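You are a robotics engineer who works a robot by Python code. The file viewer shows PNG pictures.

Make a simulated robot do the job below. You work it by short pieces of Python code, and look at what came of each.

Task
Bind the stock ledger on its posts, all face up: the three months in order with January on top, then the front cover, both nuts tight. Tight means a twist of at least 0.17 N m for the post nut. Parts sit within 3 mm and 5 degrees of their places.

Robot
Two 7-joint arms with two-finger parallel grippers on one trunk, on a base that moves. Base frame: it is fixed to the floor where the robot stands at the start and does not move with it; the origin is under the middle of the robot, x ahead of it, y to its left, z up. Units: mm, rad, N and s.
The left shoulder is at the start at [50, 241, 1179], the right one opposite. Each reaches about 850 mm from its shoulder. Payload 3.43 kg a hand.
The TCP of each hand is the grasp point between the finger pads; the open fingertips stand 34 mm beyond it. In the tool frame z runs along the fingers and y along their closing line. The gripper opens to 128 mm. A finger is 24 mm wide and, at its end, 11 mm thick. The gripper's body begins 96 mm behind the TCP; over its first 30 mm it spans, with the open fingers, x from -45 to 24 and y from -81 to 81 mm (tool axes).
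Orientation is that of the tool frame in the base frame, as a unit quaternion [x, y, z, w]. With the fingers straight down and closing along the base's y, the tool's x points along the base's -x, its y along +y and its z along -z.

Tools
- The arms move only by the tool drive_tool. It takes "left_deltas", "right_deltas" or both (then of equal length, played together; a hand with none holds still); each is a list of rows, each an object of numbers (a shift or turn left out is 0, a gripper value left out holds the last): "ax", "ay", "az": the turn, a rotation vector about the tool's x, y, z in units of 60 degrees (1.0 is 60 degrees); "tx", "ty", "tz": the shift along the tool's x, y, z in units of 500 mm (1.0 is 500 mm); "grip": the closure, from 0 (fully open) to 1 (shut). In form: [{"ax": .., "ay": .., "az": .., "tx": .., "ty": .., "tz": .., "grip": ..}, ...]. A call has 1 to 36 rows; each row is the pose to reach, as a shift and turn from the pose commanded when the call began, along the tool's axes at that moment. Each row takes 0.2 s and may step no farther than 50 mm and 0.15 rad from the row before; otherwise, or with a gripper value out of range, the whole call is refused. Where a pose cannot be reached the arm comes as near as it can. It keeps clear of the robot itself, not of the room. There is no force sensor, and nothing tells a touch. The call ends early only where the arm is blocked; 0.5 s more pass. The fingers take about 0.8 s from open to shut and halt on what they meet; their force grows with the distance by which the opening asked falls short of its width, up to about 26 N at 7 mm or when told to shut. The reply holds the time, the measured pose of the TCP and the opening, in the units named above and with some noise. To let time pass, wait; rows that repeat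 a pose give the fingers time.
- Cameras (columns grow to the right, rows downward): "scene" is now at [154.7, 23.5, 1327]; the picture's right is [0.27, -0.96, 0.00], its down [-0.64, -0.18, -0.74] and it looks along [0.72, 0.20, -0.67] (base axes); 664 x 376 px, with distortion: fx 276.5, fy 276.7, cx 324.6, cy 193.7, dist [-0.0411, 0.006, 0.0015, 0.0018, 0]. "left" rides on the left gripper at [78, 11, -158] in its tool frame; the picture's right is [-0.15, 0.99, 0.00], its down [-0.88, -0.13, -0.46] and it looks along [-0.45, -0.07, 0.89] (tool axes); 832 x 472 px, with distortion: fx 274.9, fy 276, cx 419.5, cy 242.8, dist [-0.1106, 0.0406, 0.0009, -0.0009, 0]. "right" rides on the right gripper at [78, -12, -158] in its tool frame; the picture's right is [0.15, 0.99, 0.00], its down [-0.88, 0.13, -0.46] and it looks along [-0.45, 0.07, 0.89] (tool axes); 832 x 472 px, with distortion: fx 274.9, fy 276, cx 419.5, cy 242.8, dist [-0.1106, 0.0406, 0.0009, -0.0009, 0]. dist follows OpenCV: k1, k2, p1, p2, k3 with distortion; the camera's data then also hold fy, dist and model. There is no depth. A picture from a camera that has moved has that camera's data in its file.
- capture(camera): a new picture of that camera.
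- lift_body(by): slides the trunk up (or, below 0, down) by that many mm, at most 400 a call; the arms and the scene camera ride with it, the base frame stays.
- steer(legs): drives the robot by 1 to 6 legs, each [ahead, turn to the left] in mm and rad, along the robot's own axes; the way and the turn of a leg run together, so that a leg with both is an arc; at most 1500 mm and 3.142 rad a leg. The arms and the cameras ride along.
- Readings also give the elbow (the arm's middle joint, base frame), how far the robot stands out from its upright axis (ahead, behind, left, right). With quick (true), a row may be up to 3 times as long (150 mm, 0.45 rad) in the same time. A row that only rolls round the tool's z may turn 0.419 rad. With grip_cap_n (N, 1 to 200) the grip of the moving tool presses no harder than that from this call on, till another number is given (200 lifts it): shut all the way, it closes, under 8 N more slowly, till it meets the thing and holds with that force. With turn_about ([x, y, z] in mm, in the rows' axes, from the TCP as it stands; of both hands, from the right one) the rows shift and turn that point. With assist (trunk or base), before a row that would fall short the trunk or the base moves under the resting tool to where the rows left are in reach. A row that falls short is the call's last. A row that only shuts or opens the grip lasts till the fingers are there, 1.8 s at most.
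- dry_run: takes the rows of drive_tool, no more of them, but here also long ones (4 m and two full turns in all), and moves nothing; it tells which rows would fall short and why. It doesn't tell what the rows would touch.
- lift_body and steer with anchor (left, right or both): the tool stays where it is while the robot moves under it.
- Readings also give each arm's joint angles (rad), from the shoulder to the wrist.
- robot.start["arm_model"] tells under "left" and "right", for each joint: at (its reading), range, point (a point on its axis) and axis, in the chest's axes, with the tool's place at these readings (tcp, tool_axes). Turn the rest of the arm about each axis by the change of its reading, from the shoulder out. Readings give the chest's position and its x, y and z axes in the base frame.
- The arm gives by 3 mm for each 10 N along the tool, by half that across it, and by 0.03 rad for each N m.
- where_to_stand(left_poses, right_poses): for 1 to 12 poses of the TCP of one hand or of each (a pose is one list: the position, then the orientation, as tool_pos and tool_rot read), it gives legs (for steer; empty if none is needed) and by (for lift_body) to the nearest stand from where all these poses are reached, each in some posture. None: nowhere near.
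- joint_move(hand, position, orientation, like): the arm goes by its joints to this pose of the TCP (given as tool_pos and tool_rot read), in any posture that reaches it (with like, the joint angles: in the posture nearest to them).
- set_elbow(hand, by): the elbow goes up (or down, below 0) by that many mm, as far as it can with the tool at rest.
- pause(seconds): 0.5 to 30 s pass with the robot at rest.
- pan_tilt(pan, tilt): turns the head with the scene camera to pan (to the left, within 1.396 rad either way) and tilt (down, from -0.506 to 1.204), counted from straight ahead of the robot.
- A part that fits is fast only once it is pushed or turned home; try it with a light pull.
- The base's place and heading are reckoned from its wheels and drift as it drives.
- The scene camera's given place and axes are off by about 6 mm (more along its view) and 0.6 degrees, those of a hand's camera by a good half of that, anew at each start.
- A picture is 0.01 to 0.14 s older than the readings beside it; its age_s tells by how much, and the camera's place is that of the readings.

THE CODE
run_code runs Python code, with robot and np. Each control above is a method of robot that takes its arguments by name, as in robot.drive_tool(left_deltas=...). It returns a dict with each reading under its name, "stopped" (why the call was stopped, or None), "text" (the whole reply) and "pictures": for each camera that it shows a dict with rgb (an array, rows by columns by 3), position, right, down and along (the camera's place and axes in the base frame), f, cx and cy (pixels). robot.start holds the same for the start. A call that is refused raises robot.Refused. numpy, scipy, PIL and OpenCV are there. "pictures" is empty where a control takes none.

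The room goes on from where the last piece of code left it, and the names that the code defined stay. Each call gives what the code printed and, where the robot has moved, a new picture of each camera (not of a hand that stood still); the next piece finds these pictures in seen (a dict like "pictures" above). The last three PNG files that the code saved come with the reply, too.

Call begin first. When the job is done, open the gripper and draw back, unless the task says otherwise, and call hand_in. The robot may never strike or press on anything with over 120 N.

Request:
begin()

```text
The code runs in /workdir/runs/start0.
clock: 0.0
left_tool_pos: [252.1, 564.2, 1116.8]
left_tool_rot: [0.0, 1.0, 0.0, 0.0]
left_grip_width: 127.8
left_joint angles: [0.581, 2.25, -0.586, 1.763, 2.135, -1.567, -0.194]
left_elbow: [-40.7, 489.2, 1343.7]
right_tool_pos: [371.6, -27.6, 1116.8]
right_tool_rot: [0.0, 1.0, 0.0, 0.0]
right_grip_width: 128.0
right_joint angles: [1.831, 0.297, -1.3, 1.745, -1.251, 1.857, -1.613]
right_elbow: [340.5, -311.9, 1264.2]
trunk travel left (down, up): [-350.0, 51.0]
robot x, y, heading: [0.1, 4.0, 0.008]
stands out: [417.0, 280.0, 645.0, 372.0]
chest position: [0.9, 0.2, 1178.7]
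chest axes: [[1.0, 0.0, 0.0], [0.0, 1.0, 0.0], [0.0, 0.0, 1.0]]
head pan, tilt: [0.271, 0.733]
at 0 s; pictures: scene, right, left
```

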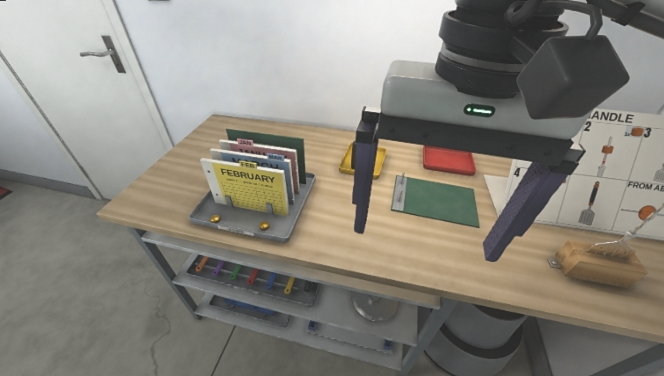

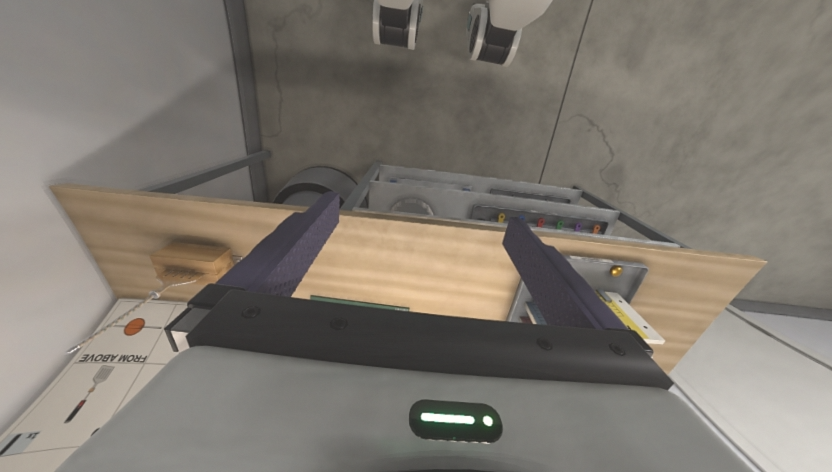

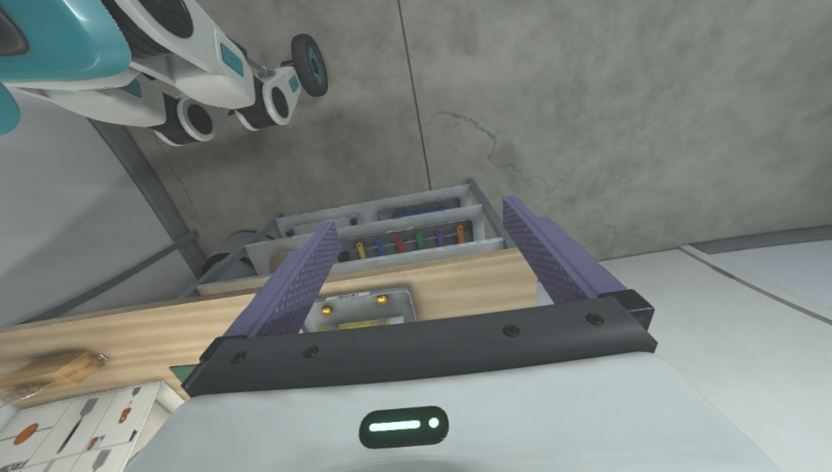

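```python
import numpy as np, cv2, json
from PIL import Image
s=robot.start
for k,v in s.items():
    if k=='pictures':
        for c,p in v.items():
            print(c,{kk:(vv if kk!='rgb' else vv.shape) for kk,vv in p.items()})
    else: print(k,v)
im=Image.fromarray(s['pictures']['scene']['rgb'])
im.crop((180,100,520,270)).resize((1360,680),Image.LANCZOS).save('a.png')
```

```text
stopped None
text clock: 0.0
left_tool_pos: [252.1, 564.2, 1116.8]
left_tool_rot: [0.0, 1.0, 0.0, 0.0]
left_grip_width: 127.8
left_joint angles: [0.581, 2.25, -0.586, 1.763, 2.135, -1.567, -0.194]
left_elbow: [-40.7, 489.2, 1343.7]
right_tool_pos: [371.6, -27.6, 1116.8]
right_tool_rot: [0.0, 1.0, 0.0, 0.0]
right_grip_width: 128.0
right_joint angles: [1.831, 0.297, -1.3, 1.745, -1.251, 1.857, -1.613]
right_elbow: [340.5, -311.9, 1264.2]
trunk travel left (down, up): [-350.0, 51.0]
robot x, y, heading: [0.1, 4.0, 0.008]
stands out: [417.0, 280.0, 645.0, 372.0]
chest position: [0.9, 0.2, 1178.7]
chest axes: [[1.0, 0.0, 0.0], [0.0, 1.0, 0.0], [0.0, 0.0, 1.0]]
head pan, tilt: [0.271, 0.733]
clock 0.0
left_tool_pos [252.1, 564.2, 1116.8]
left_tool_rot [0.0, 1.0, 0.0, 0.0]
left_grip_width 127.8
left_joint angles [0.581, 2.25, -0.586, 1.763, 2.135, -1.567, -0.194]
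left_elbow [-40.7, 489.2, 1343.7]
right_tool_pos [371.6, -27.6, 1116.8]
right_tool_rot [0.0, 1.0, 0.0, 0.0]
right_grip_width 128.0
right_joint angles [1.831, 0.297, -1.3, 1.745, -1.251, 1.857, -1.613]
right_elbow [340.5, -311.9, 1264.2]
trunk travel left (down, up) [-350.0, 51.0]
robot x, y, heading [0.1, 4.0, 0.008]
stands out [417.0, 280.0, 645.0, 372.0]
chest position [0.9, 0.2, 1178.7]
chest axes [[1.0, 0.0, 0.0], [0.0, 1.0, 0.0], [0.0, 0.0, 1.0]]
head pan, tilt [0.271, 0.733]
scene {'position': array([ 154.7,   23.5, 1327. ]), 'right': array([ 0.267 , -0.9637,  0.    ]), 'down': array([-0.6447, -0.1786, -0.7433]), 'along': array([ 0.7163,  0.1985, -0.669 ]), 'f': 276.5, 'cx': 324.6, 'cy': 193.7, 'fy': 276.7, 'dist': array([-0.0411,  0.006 ,  0.0015,  0.0018,  0.    ]), 'model': 'radial', 'age_s': 0.025, 'rgb': (376, 664, 3)}
right {'position': array([ 293.2,  -41. , 1274.1]), 'right': array([-1.476e-01,  9.891e-01,  8.000e-04]), 'down': array([0.8809, 0.131 , 0.4548]), 'along': array([ 0.4497,  0.0678, -0.8906]), 'f': 274.9, 'cx': 419.5, 'cy': 242.8, 'fy': 276.0, 'dist': array([-0.1106,  0.0406,  0.0009, -0.0009,  0.    ]), 'model': 'radial', 'age_s': 0.043, 'rgb': (472, 832, 3)}
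left {'position': array([ 173.9,  574.4, 1275.7]), 'right': array([ 1.464e-01,  9.892e-01, -6.000e-04]), 'down': array([ 0.8808, -0.1301,  0.4553]), 'along': array([ 0.4504, -0.0671, -0.8903]), 'f': 274.9, 'cx': 419.5, 'cy': 242.8, 'fy': 276.0, 'dist': array([-0.1106,  0.0406,  0.0009, -0.0009,  0.    ]), 'model': 'radial', 'age_s': 0.035, 'rgb': (472, 832, 3)}
arm_model {'left': {'at': [0.58085, 2.25025, -0.58608, 1.76208, 2.13436, -1.56643, -0.19443], 'range': [[-1.15192, 2.96706], [-0.40143, 2.56563], [-2.56563, 2.56563], [0.03491, 2.51327], [-2.86234, 2.86234], [-2.00713, 2.00713], [-3.00197, 3.00197]], 'point': [[50.0, 176.7, 0.0], [50.0, 241.1, 0.0], [17.9, 313.5, 48.9], [-38.2, 489.2, 164.8], [52.7, 524.4, 175.1], [252.9, 563.8, 174.2], [252.9, 563.8, 119.2]], 'axis': [[0.0, -1.0, 0.0], [0.836, 0.0, 0.5487], [0.3448, -0.7779, -0.5254], [-0.1068, 0.5236, -0.8453], [-0.9811, -0.1933, 0.0042], [0.1933, -0.9811, -0.0002], [0.0, -0.0002, 1.0]], 'slides': [False, False, False, False, False, False, False], 'tcp': [252.9, 563.9, -61.8], 'tool_axes': [[-1.0, 0.0, 0.0], [0.0, 1.0, 0.0002], [0.0, 0.0002, -1.0]]}, 'right': {'at': [1.83172, 0.29671, -1.30044, 1.74481, -1.25192, 1.85773, -1.61303], 'range': [[-1.15192, 2.96706], [-0.40143, 2.56563], [-2.56563, 2.56563], [0.03491, 2.51327], [-2.86234, 2.86234], [-2.00713, 2.00713], [-3.00197, 3.00197]], 'point': [[50.0, -176.8, 0.0], [50.0, -241.2, 0.0], [135.9, -268.3, 22.9], [340.5, -313.3, 83.1], [363.3, -223.9, 116.3], [371.5, -28.4, 174.0], [371.5, -28.4, 119.0]], 'axis': [[0.0, -1.0, 0.0], [0.258, 0.0, -0.9662], [0.924, -0.2923, 0.2467], [-0.324, -0.2555, 0.9109], [0.0403, 0.9583, 0.2831], [-0.9991, 0.0419, 0.0004], [-0.0004, 0.0001, -1.0]], 'slides': [False, False, False, False, False, False, False], 'tcp': [371.4, -28.4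, -62.0], 'tool_axes': [[-1.0, -0.0003, 0.0004], [-0.0003, 1.0, 0.0001], [-0.0004, 0.0001, -1.0]]}}
at 0 s; pictures: a.png
```

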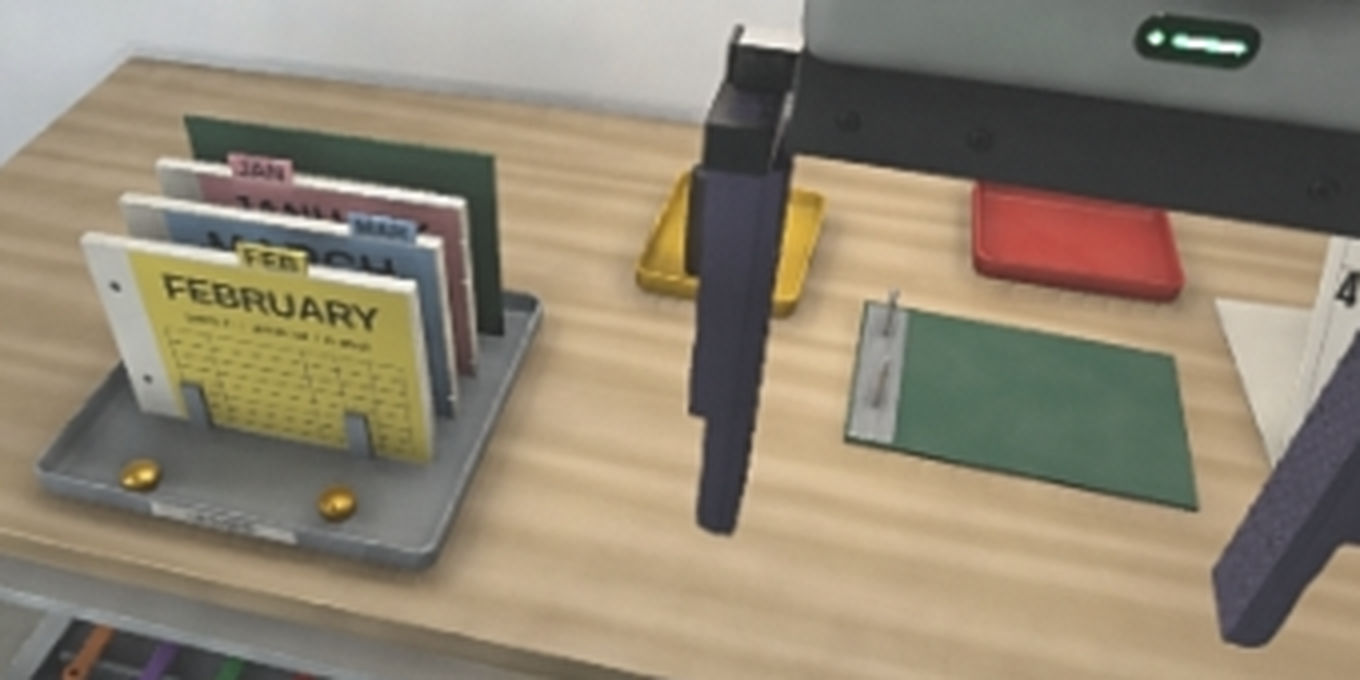

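```python
from scipy.spatial.transform import Rotation as Rot
from scipy.optimize import least_squares
np.set_printoptions(precision=3,suppress=True,linewidth=160)
def Kd(p):
    return np.array([[p['f'],0,p['cx']],[0,p.get('fy',p['f']),p['cy']],[0,0,1.]]),np.array(p['dist'],float)
def Rc(p): return np.array([p['right'],p['down'],p['along']],float).T
def ray(p,uv):
    K,d=Kd(p)
    n=cv2.undistortPointsIter(np.array([[uv]],float),K,d,None,None,(3,100,1e-9))[0,0]
    v=Rc(p)@np.array([n[0],n[1],1.]); return np.array(p['position'],float),v/np.linalg.norm(v)
def proj(p,X):
    X=np.atleast_2d(np.array(X,float)); K,d=Kd(p)
    c=(X-np.array(p['position']))@Rc(p)
    return cv2.projectPoints(c,np.zeros(3),np.zeros(3),K,d)[0][:,0,:]
def onz(p,uv,z):
    o,v=ray(p,uv); return o+v*(z-o[2])/v[2]
def onplane(p,uv,P,n):
    o,v=ray(p,uv); return o+v*((np.array(P)-o)@n)/(v@n)
def tri(obs):
    A=np.zeros((3,3));b=np.zeros(3);rs=[]
    for p,uv in obs:
        o,v=ray(p,uv);M=np.eye(3)-np.outer(v,v);A+=M;b+=M@o;rs.append((o,M))
    X=np.linalg.solve(A,b)
    return X,[round(float(np.linalg.norm(M@(X-o))),1) for o,M in rs]
def crop(p,box,sc,name,grid=True):
    from PIL import ImageDraw
    rgb=p['rgb'] if isinstance(p,dict) else p
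    x0,y0,x1,y1=box
    im=Image.fromarray(rgb).crop(box).resize((int((x1-x0)*sc),int((y1-y0)*sc)),Image.BICUBIC)
    if grid:
        d=ImageDraw.Draw(im); st=10 if sc>=5 else (20 if sc>=2.5 else 50)
        for x in range((x0//st+1)*st,x1,st):
            X=(x-x0+.5)*sc; d.line([X,0,X,8],fill=(255,0,0)); d.text((X+2,8),str(x),fill=(255,0,0))
        for y in range((y0//st+1)*st,y1,st):
            Y=(y-y0+.5)*sc; d.line([0,Y,8,Y],fill=(255,0,0)); d.text((10,Y-5),str(y),fill=(255,0,0))
    im.save(name); return im
P0=s['pictures']
print(tri([(P0['scene'],(215,218.5)),(P0['left'],(382,299)),(P0['right'],(616,271))]))
print(tri([(P0['scene'],(264,226)),(P0['left'],(326,310))]))
print(tri([(P0['scene'],(97,214)),(P0['right'],(766,261))]))
```

```text
(array([546.192, 434.034, 793.14 ]), [7.0, 2.3, 5.0])
(array([562.858, 298.286, 791.634]), [3.3, 3.3])
(array([463.456, 728.391, 813.137]), [4.8, 4.8])
at 0 s; pictures: none, as the robot has not moved
```

```python
p=P0['scene']
for n,uv in dict(trayFL=(190,217),trayFR=(288,241),trayBR=(315,175),covFL=(391,209),covFR=(479,227),covBR=(473,189),covBL=(396,175),postF=(399,201),postB=(402,184),tabFL=(97,214),tabF2=(440,296),tabF3=(660,340),tabBL=(213,114),feb_bl=(215,203),feb_br=(288,215),yellow=(360,170),red=(449,165),white=(484,175),white2=(497,215)).items():
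    print(n,onz(p,uv,785))
```

```text
trayFL [547.137 510.941 785.   ]
trayFR [543.034 224.856 785.   ]
trayBR [812.235 237.299 785.   ]
covFL [723.223  -9.345 785.   ]
covFR [ 717.907 -238.176  785.   ]
covBR [ 875.414 -241.011  785.   ]
covBL [881.16  -10.372 785.   ]
postF [761.805 -28.362 785.   ]
postB [840.985 -31.698 785.   ]
tabFL [485.017 774.685 785.   ]
tabF2 [ 491.693 -133.296  785.   ]
tabF3 [ 505.446 -542.384  785.   ]
tabBL [1108.522  796.947  785.   ]
feb_bl [613.819 474.729 785.   ]
feb_br [625.785 256.715 785.   ]
yellow [876.267 104.434 785.   ]
red [ 984.325 -177.459  785.   ]
white [ 958.561 -284.128  785.   ]
white2 [ 777.553 -292.424  785.   ]
at 0 s; pictures: none, as the robot has not moved
```

```python
ST={}
def upd(r):
    for k,v in r.items():
        if k not in('pictures','text'): ST[k]=v
    return r
upd(s)
def pose(h): return np.array(ST[h+'_tool_pos'],float),Rot.from_quat(ST[h+'_tool_rot']).as_matrix()
def mkrow(p0,R0,p,R,grip=None):
    t=R0.T@(np.array(p,float)-p0)/500; a=Rot.from_matrix(R0.T@R).as_rotvec()/(np.pi/3)
    d=dict(tx=float(t[0]),ty=float(t[1]),tz=float(t[2]),ax=float(a[0]),ay=float(a[1]),az=float(a[2]))
    if grip is not None: d['grip']=float(grip)
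    return d
def interp(p0,R0,p1,R1,step,ang):
    rv=Rot.from_matrix(R0.T@R1).as_rotvec(); p1=np.array(p1,float)
    n=int(max(1,np.ceil(np.linalg.norm(p1-p0)/step),np.ceil(np.linalg.norm(rv)/ang)))
    return [(p0+(p1-p0)*i/n,R0@Rot.from_rotvec(rv*i/n).as_matrix()) for i in range(1,n+1)]
def show(h=None):
    for hh in ([h] if h else ['left','right']):
        p,R=pose(hh); print(hh,p,'z',R[:,2],'y',R[:,1],'w',ST[hh+'_grip_width'],'q',ST[hh+'_joint angles'],'el',ST[hh+'_elbow'])
    print('clock',ST['clock'],'stopped',ST['stopped'],'chest',ST['chest position'],'base',ST['robot x, y, heading'])
def path(h,wps,grip=None,step=40,ang=0.12,dry=False,**kw):
    p0,R0=pose(h); L=[]; pc,Rcur=p0,R0
    for p,R in wps:
        R=Rcur if R is None else R
        L+=interp(pc,Rcur,p,R,step,ang); pc,Rcur=np.array(p,float),R
    if dry:
        if len(L)>36: L=[L[int(i)] for i in np.linspace(0,len(L)-1,36)]
        r=robot.dry_run(**{h+'_deltas':[mkrow(p0,R0,p,R) for p,R in L]}); print(r['text']); return r
    while L:
        c,L=L[:36],L[36:]
        r=upd(robot.drive_tool(**{h+'_deltas':[mkrow(p0,R0,p,R,grip) for p,R in c]},**kw))
        if r['stopped']: print('STOPPED',r['stopped']); break
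        p0,R0=c[-1]
    return r
def move(h,p,R=None,**kw): return path(h,[(p,R)],**kw)
def Rzy(z,y):
    z=np.array(z,float);z/=np.linalg.norm(z);y=np.array(y,float);y-=z*(y@z);y/=np.linalg.norm(y)
    return np.array([np.cross(y,z),y,z]).T
def Q(R): return [float(x) for x in Rot.from_matrix(R).as_quat()]
def rx(a): return Rot.from_euler('x',a,degrees=True).as_matrix()
def ry(a): return Rot.from_euler('y',a,degrees=True).as_matrix()
def rz(a): return Rot.from_euler('z',a,degrees=True).as_matrix()
RD=Rzy([0,0,-1],[0,1,0])
def cap(c):
    r=upd(robot.capture(camera=c)); return r['pictures'][c]
r=move('right',[330,-380,1117]); show(); print(r['text']); print(r['pictures'].keys())
upd(robot.pan_tilt(pan=0.0,tilt=1.2)); p1=cap('scene'); crop(p1,(0,0,664,376),2,'a.png')
upd(robot.pan_tilt(pan=-0.3,tilt=0.65)); p2=cap('scene'); crop(p2,(0,0,664,376),2,'b.png')
```

```text
left [ 252.1  564.2 1116.7] z [ 0.  0. -1.] y [0. 1. 0.] w 127.8 q [0.581, 2.251, -0.585, 1.761, 2.135, -1.567, -0.195] el [-37.1, 487.6, 1343.6]
right [ 330.8 -382.3 1115.4] z [ 0.     0.004 -1.   ] y [0.    1.    0.004] w 128.0 q [2.079, 1.389, -1.522, 2.016, -1.223, 2.016, -2.431] el [113.3, -541.0, 1217.2]
clock 2.3 stopped None chest [-1.1, 0.9, 1178.6] base [0.1, 4.0, 0.008]
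clock: 2.3
left_tool_pos: [252.1, 564.2, 1116.7]
left_tool_rot: [0.0, 1.0, 0.0, 0.0]
left_grip_width: 127.8
left_joint angles: [0.581, 2.251, -0.585, 1.761, 2.135, -1.567, -0.195]
left_elbow: [-37.1, 487.6, 1343.6]
right_tool_pos: [330.8, -382.3, 1115.4]
right_tool_rot: [0.0, 1.0, 0.002, 0.0]
right_grip_width: 128.0
right_joint angles: [2.079, 1.389, -1.522, 2.016, -1.223, 2.016, -2.431]
right_elbow: [113.3, -541.0, 1217.2]
right joints allow a turn about the tool's z of: [5.411, -0.524]
trunk travel left (down, up): [-350.0, 51.0]
robot x, y, heading: [0.1, 4.0, 0.008]
stands out: [379.0, 280.0, 645.0, 604.0]
chest position: [-1.1, 0.9, 1178.6]
chest axes: [[1.0, 0.0, -0.0001], [0.0, 1.0, 0.0], [0.0001, 0.0, 1.0]]
head pan, tilt: [0.271, 0.733]
dict_keys([])
at 5 s; pictures: scene, right, a.png, b.png
```

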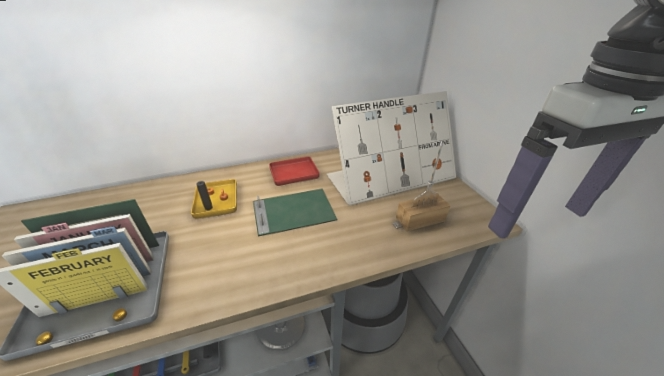

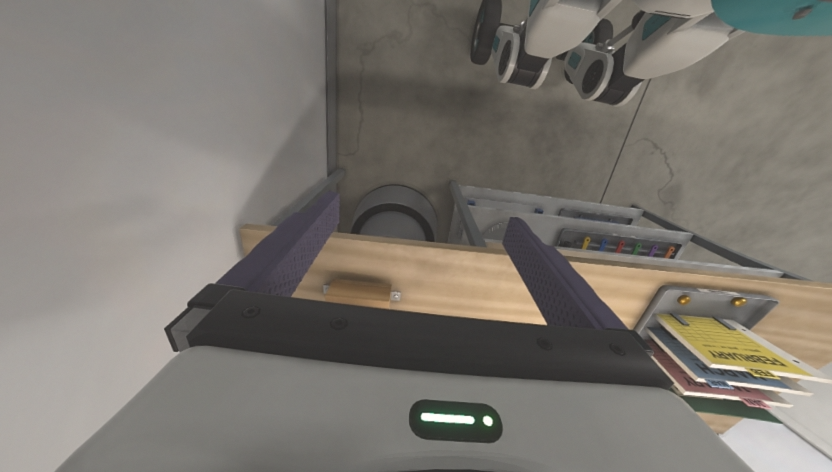

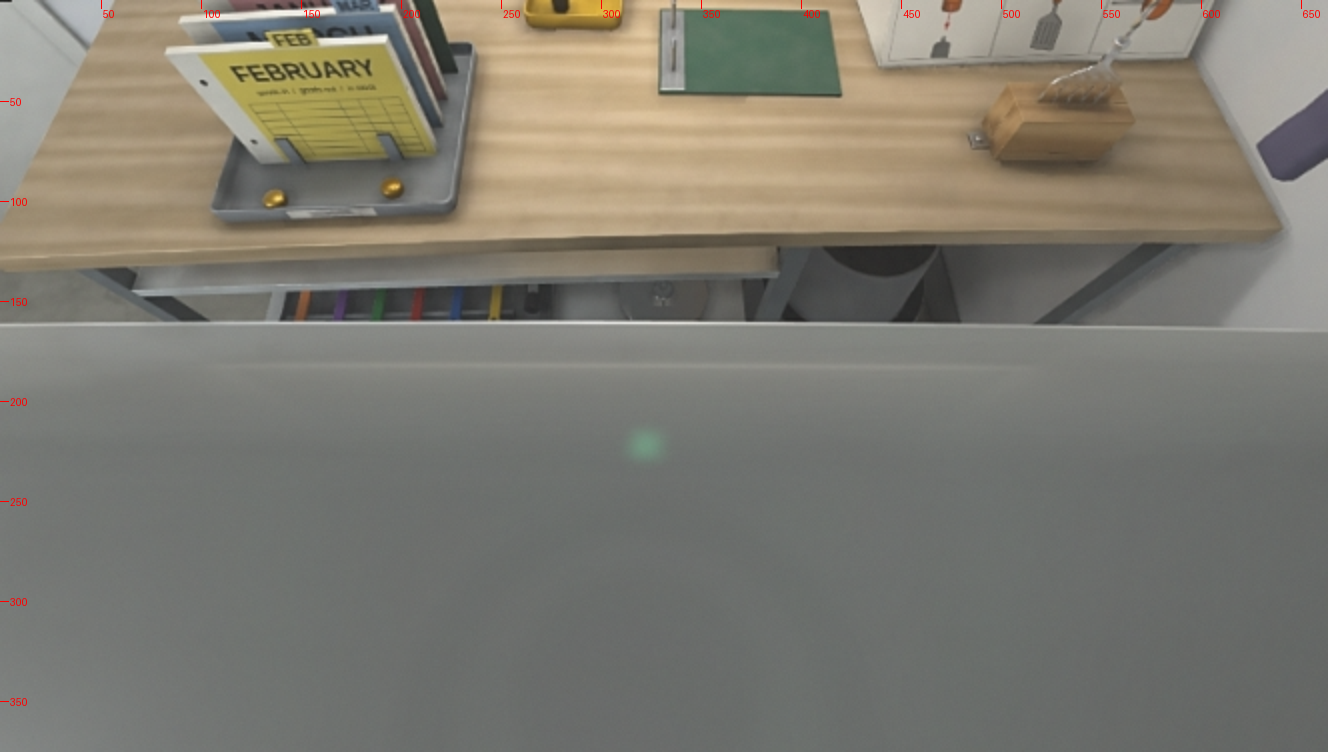

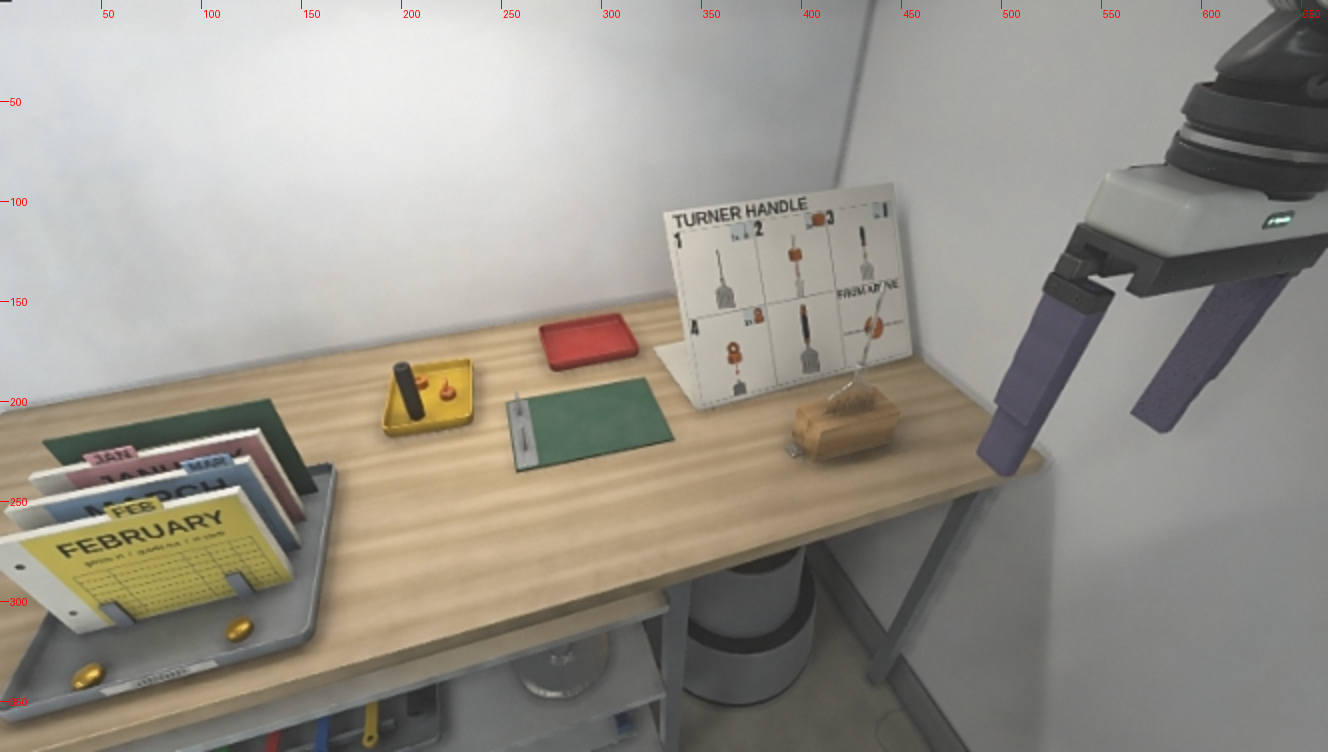

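```python
pr=seen['right']
crop(pr,(440,0,832,130),3,'a.png'); crop(P0['left'],(0,0,400,170),3,'b.png'); crop(P0['right'],(340,0,600,100),4,'c.png')
for n,uv in dict(tabFR=(521,230),tabBR=(457,177),cardFL=(350,204),cardFR=(456,178),cardBL=(327,174),jigFL=(405,231),jigFR=(447,222),yFL=(192,217),yFR=(236,212),handle=(208,209),ledFL=(257,235),ledFR=(337,220),ledBR=(323,189),ledBL=(253,200)).items():
    print(n,onz(p2,uv,785))
```

```text
tabFR [ 521.139 -723.966  785.   ]
tabBR [ 802.953 -725.843  785.   ]
cardFL [ 773.962 -301.397  785.   ]
cardFR [ 798.588 -718.071  785.   ]
cardBL [ 958.684 -284.519  785.   ]
jigFL [ 617.397 -404.808  785.   ]
jigFR [ 613.256 -541.149  785.   ]
yFL [856.304 171.429 785.   ]
yFR [840.538  43.047 785.   ]
handle [880.814 125.92  785.   ]
ledFL [724.072  -7.701 785.   ]
ledFR [ 716.475 -238.214  785.   ]
ledBR [ 874.944 -243.831  785.   ]
ledBL [884.566 -12.415 785.   ]
at 5 s; pictures: a.png, b.png, c.png
```

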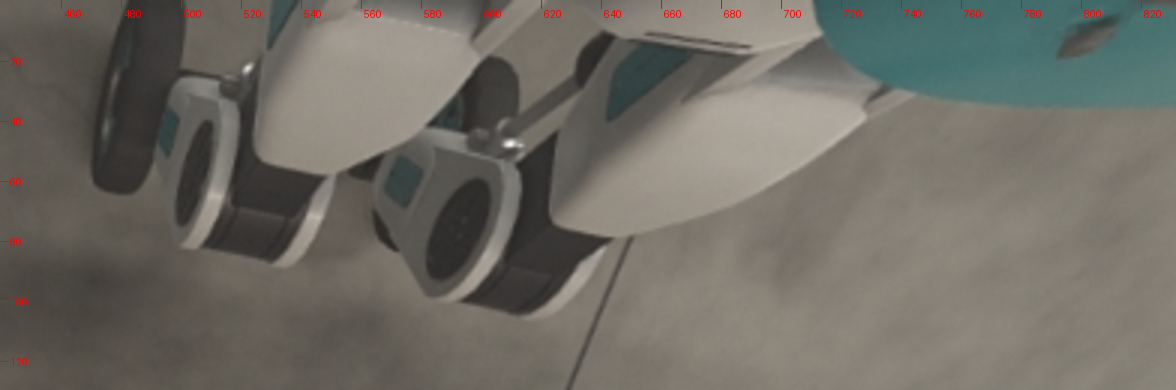

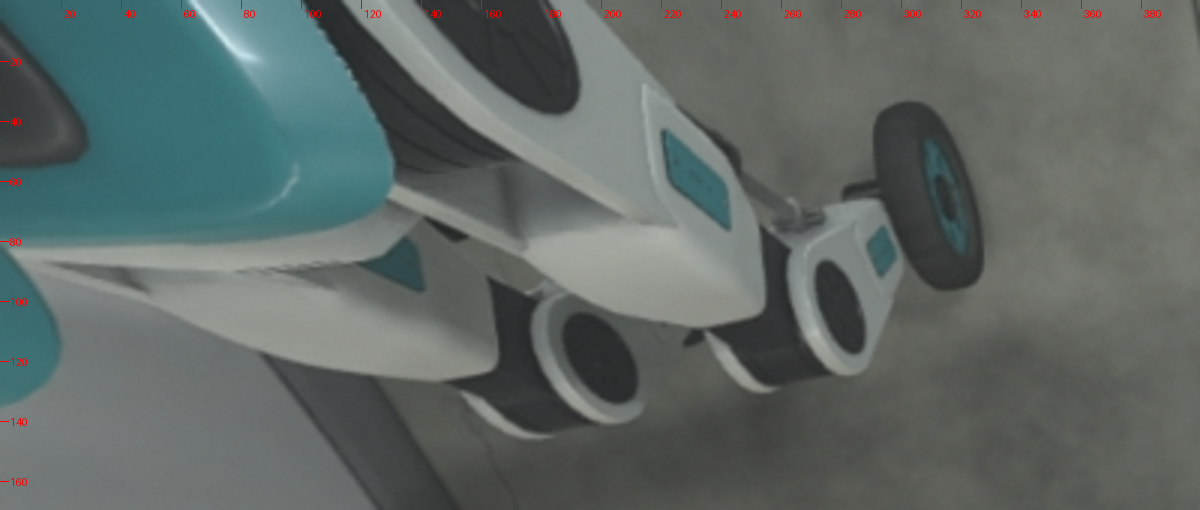

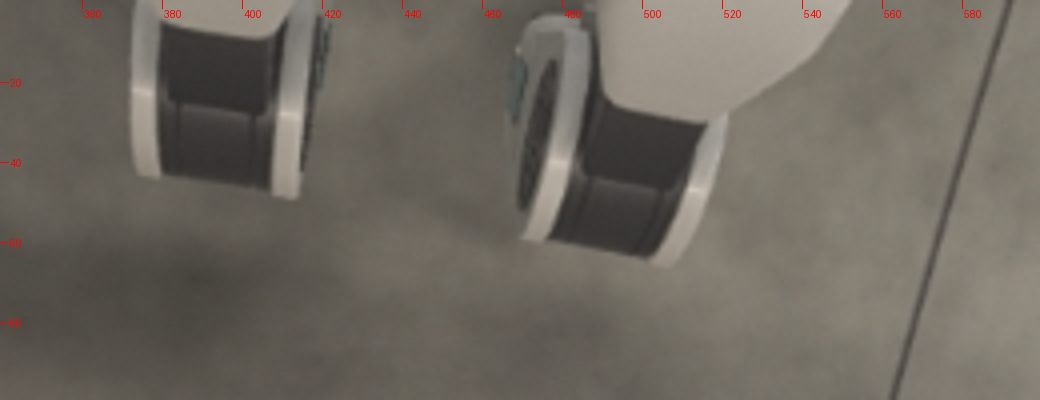

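```python
print('rknee',tri([(P0['right'],(394,46)),(pr,(520,85)),(P0['left'],(193,143))]))
print('lknee',tri([(P0['right'],(488,62)),(pr,(600,103)),(P0['left'],(268,128))]))
crop(pr,(430,160,832,320),3,'a.png'); crop(P0['right'],(340,140,700,270),3,'b.png'); crop(P0['left'],(180,160,560,310),3,'c.png')
R_dn=Q(RD)
print(robot.where_to_stand(right_poses=[[841,-32,830]+R_dn,[761,-32,830]+R_dn])['text'])
```

```text
rknee (array([ 157.427, -127.017,  434.514]), [0.7, 0.7, 0.2])
lknee (array([157.318, 123.013, 429.248]), [3.3, 2.1, 2.0])
legs: [[225.0, 0.0], [0.0, 0.524]]
by: 0.0
at 5 s; pictures: scene, a.png, b.png, c.png
```

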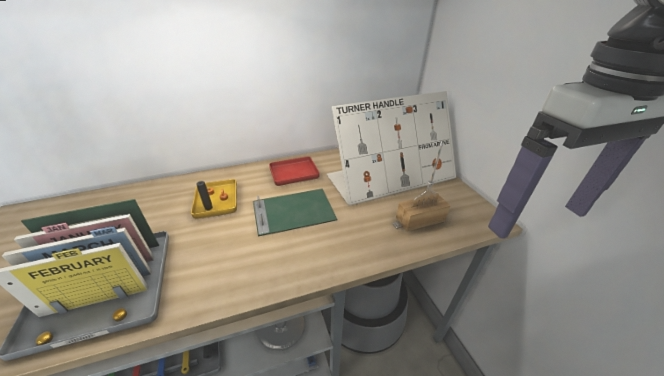

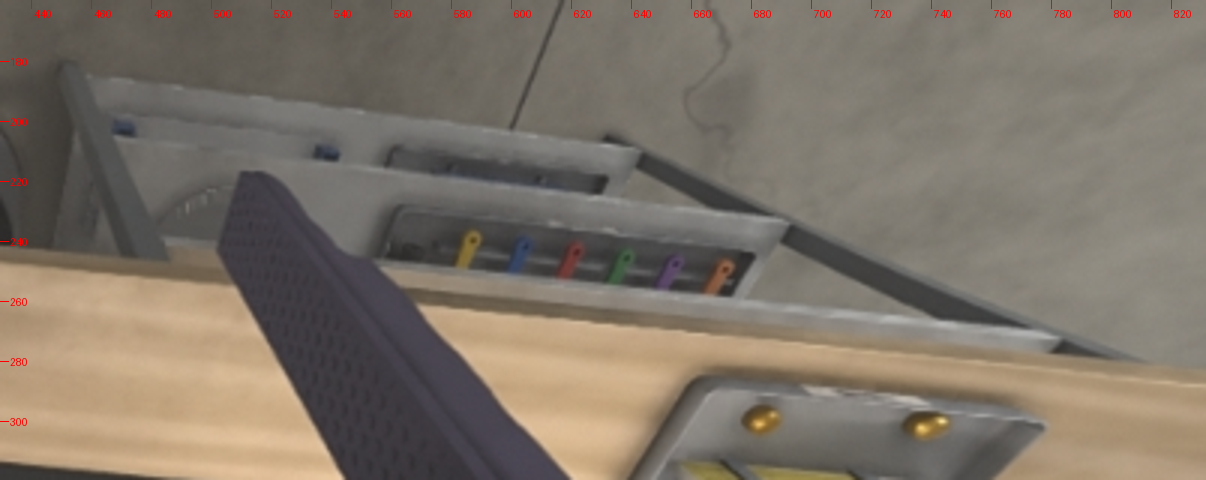

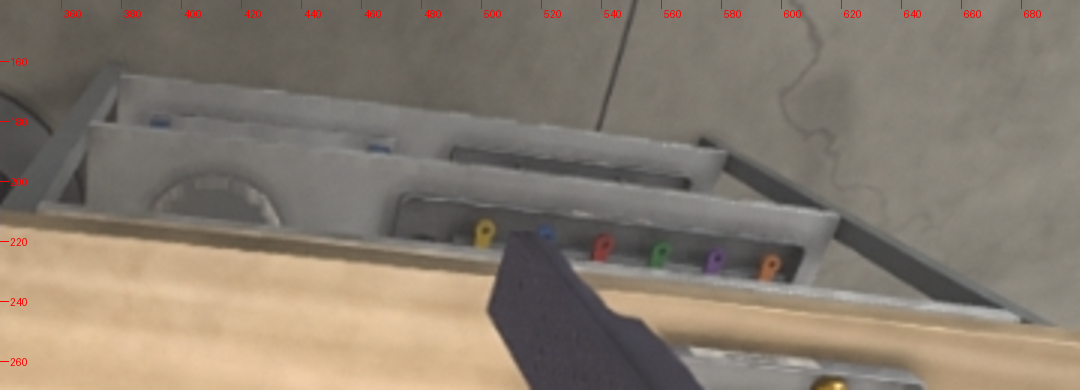

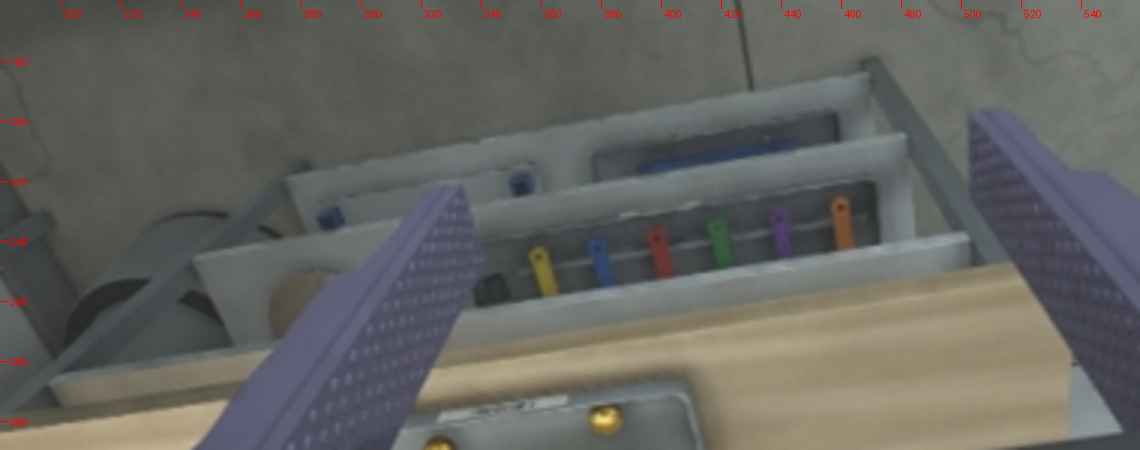

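```python
print('low shelf L',tri([(P0['right'],(581,190)),(pr,(642,209)),(P0['left'],(469,184))]))
print('mid shelf L',tri([(P0['right'],(619,211)),(pr,(692,232)),(P0['left'],(481,204))]))
print('top shelf L',tri([(P0['right'],(679,243)),(pr,(782,272)),(P0['left'],(503,238))]))
print('mid shelf R',tri([(P0['right'],(369,181)),(P0['left'],(245,245))]))
print('nutL',tri([(P0['right'],(616,271)),(pr,(738,301.5)),(P0['left'],(381.5,299)),(p1,(137,99)),(p2,(44,338))]))
print('nutR',tri([(pr,(683,299)),(P0['left'],(326,310)),(p1,(196,93.5)),(p2,(119.5,315))]))
print('tabFR',tri([(pr,(240,227)),(P0['right'],(51,185)),(p2,(521,230))]))
```

```text
low shelf L (array([517.079, 743.945,  83.57 ]), [1.7, 2.5, 3.5])
mid shelf L (array([514.439, 741.999, 358.396]), [1.6, 4.2, 3.6])
top shelf L (array([516.722, 746.23 , 625.262]), [5.2, 1.4, 4.0])
mid shelf R (array([ 549.658, -175.465,  354.347]), [0.8, 0.8])
nutL (array([546.608, 432.016, 792.604]), [5.6, 5.7, 2.8, 6.5, 6.4])
nutR (array([562.207, 296.752, 790.935]), [7.1, 2.7, 5.5, 4.1])
tabFR (array([ 522.612, -723.661,  779.686]), [1.8, 3.5, 4.4])
at 5 s; pictures: none, as the robot has not moved
```

```python
AM=robot.start['arm_model']
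def fk(h,q,chest=None,CR=None,full=False):
    m=AM[h]; R=np.eye(3); t=np.zeros(3); pts=[];axs=[]
    for i in range(7):
        a=np.array(m['axis'][i],float);a/=np.linalg.norm(a);P=np.array(m['point'][i],float)
        pts.append(R@P+t);axs.append(R@a)
        Ri=Rot.from_rotvec(a*(q[i]-m['at'][i])).as_matrix()
        t=R@(P-Ri@P)+t; R=R@Ri
    p=R@np.array(m['tcp'])+t; Rt=R@np.array(m['tool_axes']).T
    c=np.array(ST['chest position'] if chest is None else chest,float)
    C=np.array(ST['chest axes'],float).T if CR is None else CR
    if full: return C@p+c,C@Rt,np.array(pts)@C.T+c,np.array(axs)@C.T
    return C@p+c,C@Rt
for h in('left','right'):
    p,R,pts,_=fk(h,ST[h+'_joint angles'],full=True); print(p,pose(h)[0],Rot.from_matrix(R.T@pose(h)[1]).magnitude(),pts[3],ST[h+'_elbow'])
r=move('right',[300,-280,1130]); show('right')
r=upd(robot.steer(legs=[[200,-0.008]])); print(r['text'])
upd(robot.pan_tilt(pan=0.1,tilt=0.85))
```

```text
[ 251.183  564.856 1117.092] [ 252.1  564.2 1116.8] 0.0028542675107545773 [ -39.194  489.949 1343.737] [-37.1, 487.6, 1343.6]
[ 330.269 -379.484 1116.687] [ 331.7 -380.6 1115.8] 0.0016861256575370657 [ 115.843 -541.161 1217.104] [118.3, -542.3, 1217.0]
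right [ 297.6 -281.4 1130.3] z [ 0.002 -0.004 -1.   ] y [-0.002  1.    -0.004] w 128.0 q [2.143, 1.201, -1.487, 2.201, -1.016, 1.93, -2.03] el [159.5, -522.0, 1249.8]
clock 6.0 stopped None chest [-0.4, 1.1, 1179.9] base [0.1, 4.0, 0.008]
clock: 7.9
left_tool_pos: [457.4, 562.7, 1116.8]
left_tool_rot: [0.004, 1.0, 0.0, 0.0]
left_grip_width: 127.8
left_joint angles: [0.581, 2.25, -0.59, 1.765, 2.133, -1.564, -0.194]
left_elbow: [161.8, 490.9, 1344.4]
right_tool_pos: [497.1, -284.9, 1131.5]
right_tool_rot: [0.004, 1.0, 0.001, 0.0]
right_grip_width: 128.0
right_joint angles: [2.142, 1.203, -1.487, 2.196, -1.016, 1.929, -2.037]
right_elbow: [356.4, -525.8, 1250.8]
trunk travel left (down, up): [-351.0, 50.0]
robot x, y, heading: [199.1, -2.2, -0.007]
stands out: [345.0, 280.0, 645.0, 585.0]
chest position: [201.0, -0.4, 1178.8]
chest axes: [[1.0, -0.0067, -0.0003], [0.0067, 1.0, 0.0], [0.0003, 0.0, 1.0]]
head pan, tilt: [-0.3, 0.649]
at 9 s; pictures: scene, right, left
```

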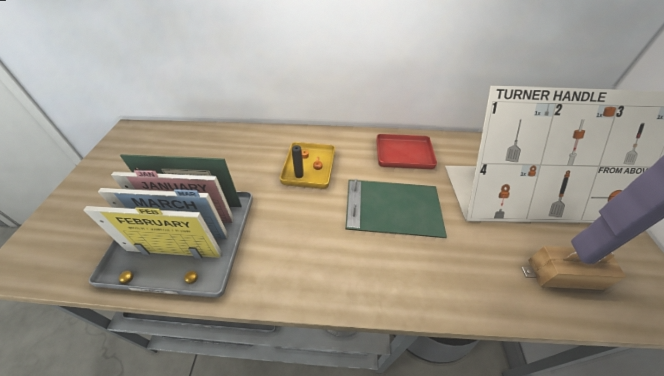

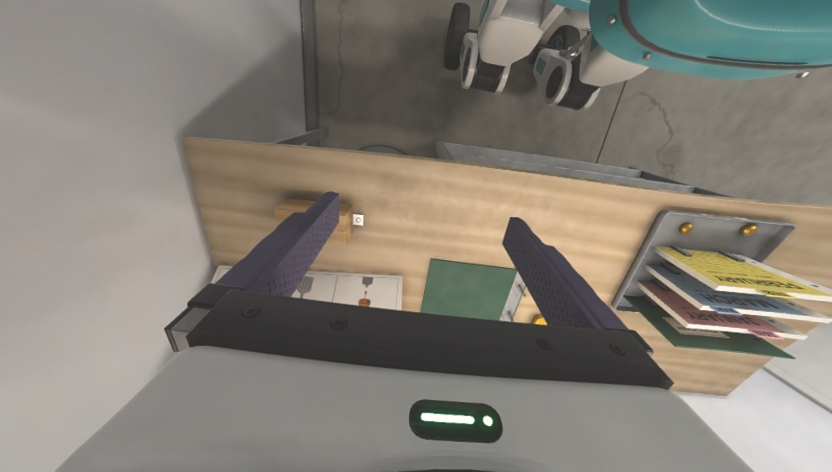

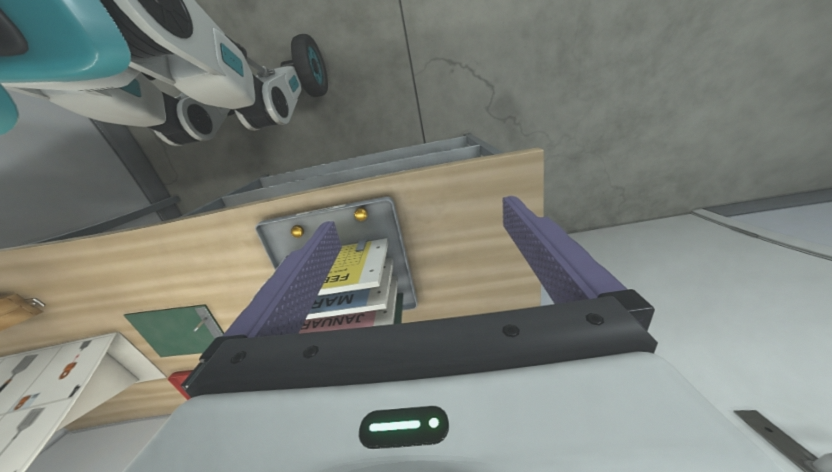

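```python
r=upd(robot.steer(legs=[[80,0.007]])); show()
def ik(h,p,R,q0,chest=None,w=0.02):
    rg=np.array(AM[h]['range']); q0=np.clip(np.array(q0,float),rg[:,0]+0.03,rg[:,1]-0.03)
    def f(q):
        pp,RR=fk(h,q,chest)
        return np.r_[(pp-p)/100,Rot.from_matrix(R.T@RR).as_rotvec()*2,w*(q-q0)]
    r=least_squares(f,q0,bounds=(rg[:,0]+0.02,rg[:,1]-0.02))
    pp,RR,pts,_=fk(h,r.x,chest,full=True)
    return r.x,np.linalg.norm(pp-p),Rot.from_matrix(R.T@RR).magnitude(),pts
def iks(h,p,R,n=20,chest=None,seed=0):
    rg=np.array(AM[h]['range']); g=np.random.default_rng(seed); out=[]
    for i in range(n):
        q,e,a,pts=ik(h,np.array(p,float),R,g.uniform(rg[:,0],rg[:,1]),chest,w=0.002)
        if e<1 and a<0.01: out.append((min(np.min(q-rg[:,0]),np.min(rg[:,1]-q)),q,pts[3]))
    out.sort(key=lambda x:-x[0]); return out
# look at ledger with right hand: tool tilted forward
Rl=ry(-35)@RD
print(Rl)
r=move('right',[740,-90,930],Rl,dry=True)
```

```text
left [ 513.8  562.4 1115.8] z [-0.    -0.002 -1.   ] y [ 0.002  1.    -0.002] w 127.8 q [0.581, 2.25, -0.59, 1.765, 2.133, -1.564, -0.194] el [220.5, 491.1, 1344.8]
right [ 556.  -283.6 1131.1] z [ 0.  0. -1.] y [0.004 1.    0.   ] w 128.0 q [2.142, 1.203, -1.487, 2.196, -1.016, 1.929, -2.037] el [416.6, -522.4, 1252.5]
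clock 13.0 stopped stopped in leg 1: the robot was blocked (the scanner: something stands in the base's way); the commanded pose is now the measured one chest [258.3, -0.1, 1179.4] base [260.5, -3.6, -0.002]
[[-0.819  0.     0.574]
 [ 0.     1.     0.   ]
 [-0.574  0.    -0.819]]
every row is in reach
at 13 s; pictures: scene, right, left
```

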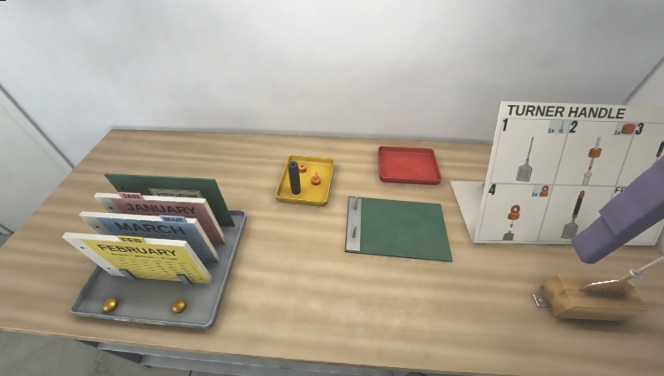

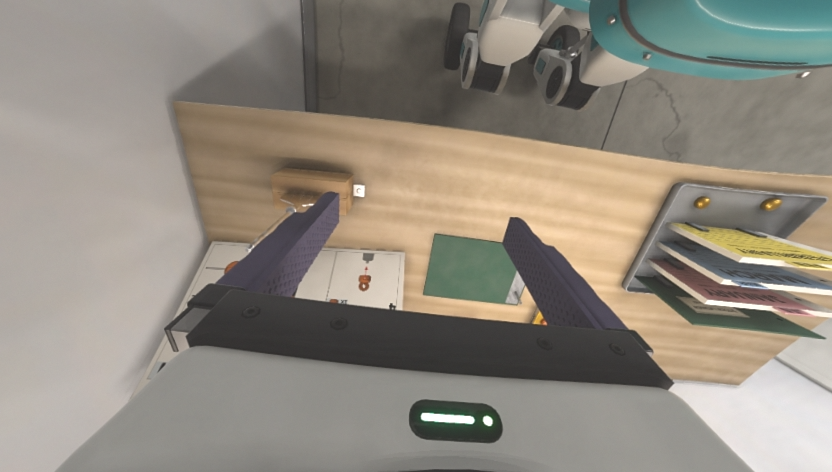

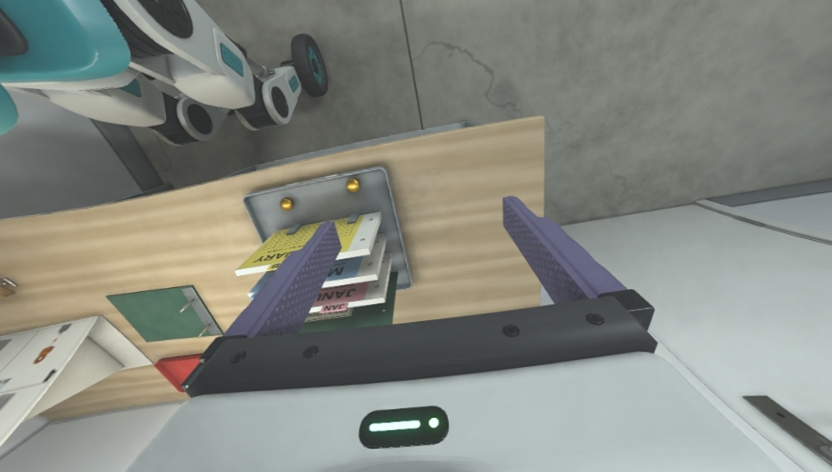

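```python
V={}
r=path('right',[([640,-200,1080],ry(-15)@RD),([800,-60,920],ry(-35)@RD)]); show('right')
V['r1']=cap('right'); crop(V['r1'],(300,60,580,260),4.5,'a.png')
r=move('left',[640,470,1040],RD,dry=True)
```

```text
right [800.  -59.6 919.2] z [ 0.574  0.    -0.819] y [0. 1. 0.] w 128.0 q [1.62, 0.393, -1.848, 1.824, -2.227, 1.274, -1.536] el [600.3, -342.9, 1191.9]
clock 15.8 stopped None chest [258.8, -0.1, 1181.4] base [260.5, -3.6, -0.002]
every row is in reach
at 16 s; pictures: scene, right, a.png
```

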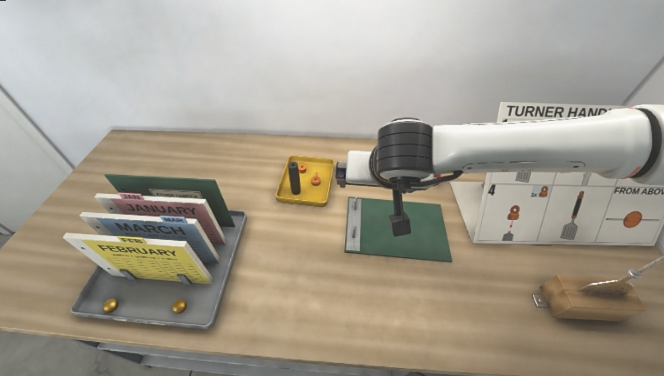

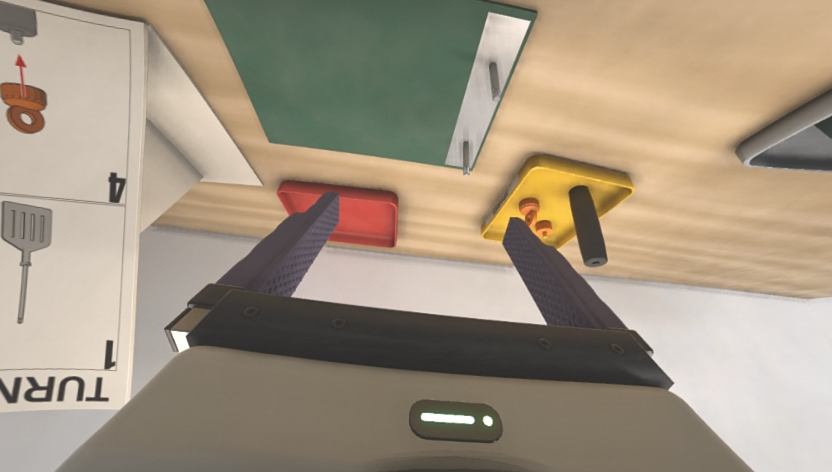

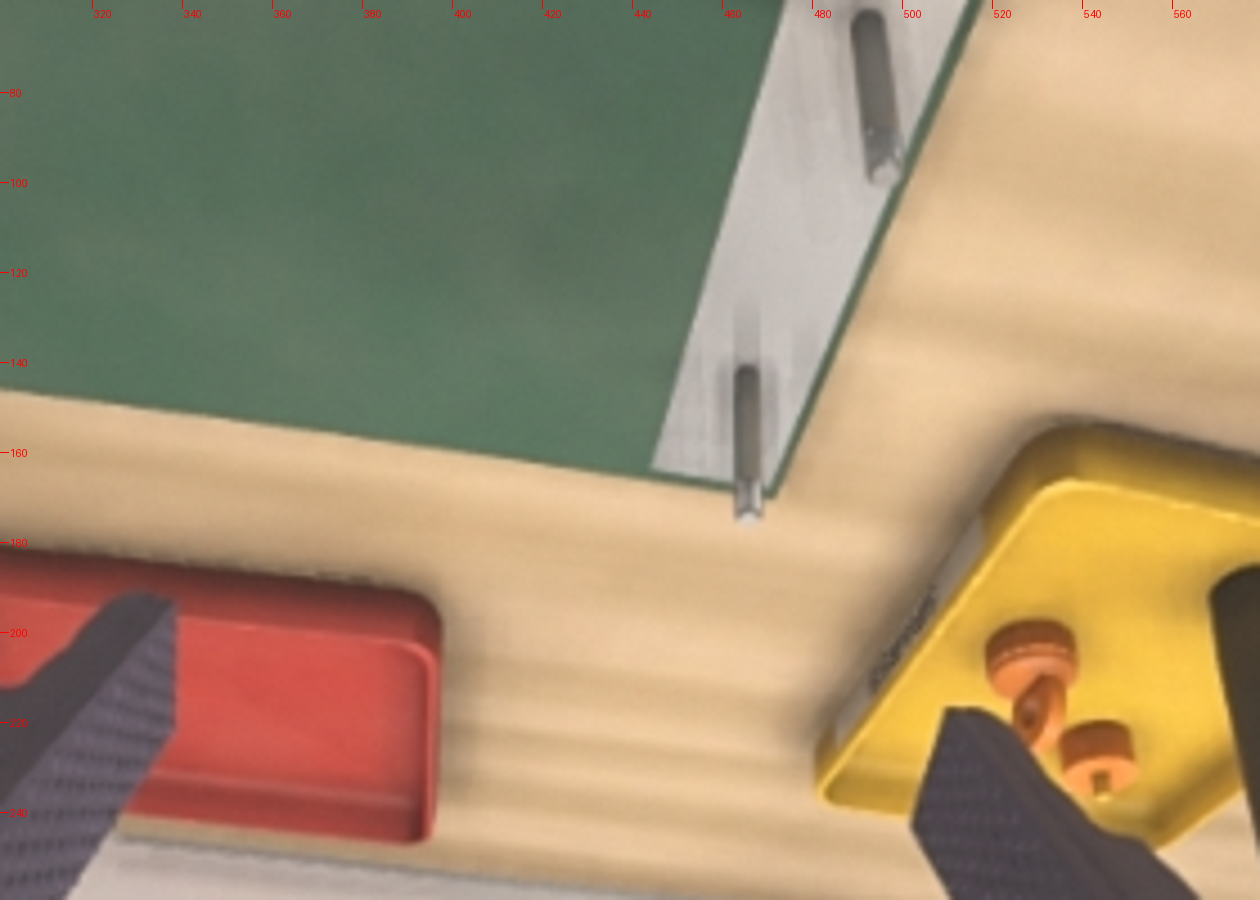

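```python
r=move('right',[790,-50,870],ry(-40)@RD); robot.pause(seconds=0.5); V['r2']=cap('right'); show('right')
r=move('right',[800,-60,880],ry(-5)@RD); robot.pause(seconds=0.5); V['r3']=cap('right'); show('right')
r=move('right',[800,-40,875],rz(50)@ry(-35)@RD); robot.pause(seconds=0.5); V['r4']=cap('right'); show('right')
for k,n in(('r2','a'),('r3','b'),('r4','c')):
    crop(V[k],(280,0,600,260),3.5,n+'.png')
```

```text
right [787.5 -52.1 869.4] z [ 0.643  0.    -0.766] y [0. 1. 0.] w 128.0 q [1.517, 0.353, -1.934, 1.847, -2.466, 1.278, -1.368] el [605.3, -334.0, 1157.6]
clock 16.7 stopped None chest [258.9, -0.1, 1181.4] base [260.5, -3.6, -0.002]
right [802.7 -58.4 880.4] z [ 0.082  0.004 -0.997] y [-0.     1.     0.004] w 128.0 q [1.539, 0.257, -1.74, 1.286, -1.625, 1.347, -2.1] el [614.1, -301.6, 1169.6]
clock 18.7 stopped None chest [259.1, 0.2, 1181.3] base [260.5, -3.6, -0.002]
right [800.1 -39.8 876.9] z [ 0.37   0.438 -0.82 ] y [-0.769  0.639 -0.006] w 128.0 q [1.457, 0.59, -1.775, 1.707, -1.936, 0.742, -2.756] el [574.6, -398.0, 1150.2]
clock 21.3 stopped None chest [258.9, -0.1, 1181.4] base [260.5, -3.6, -0.002]
at 22 s; pictures: scene, right, a.png, b.png, c.png
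```

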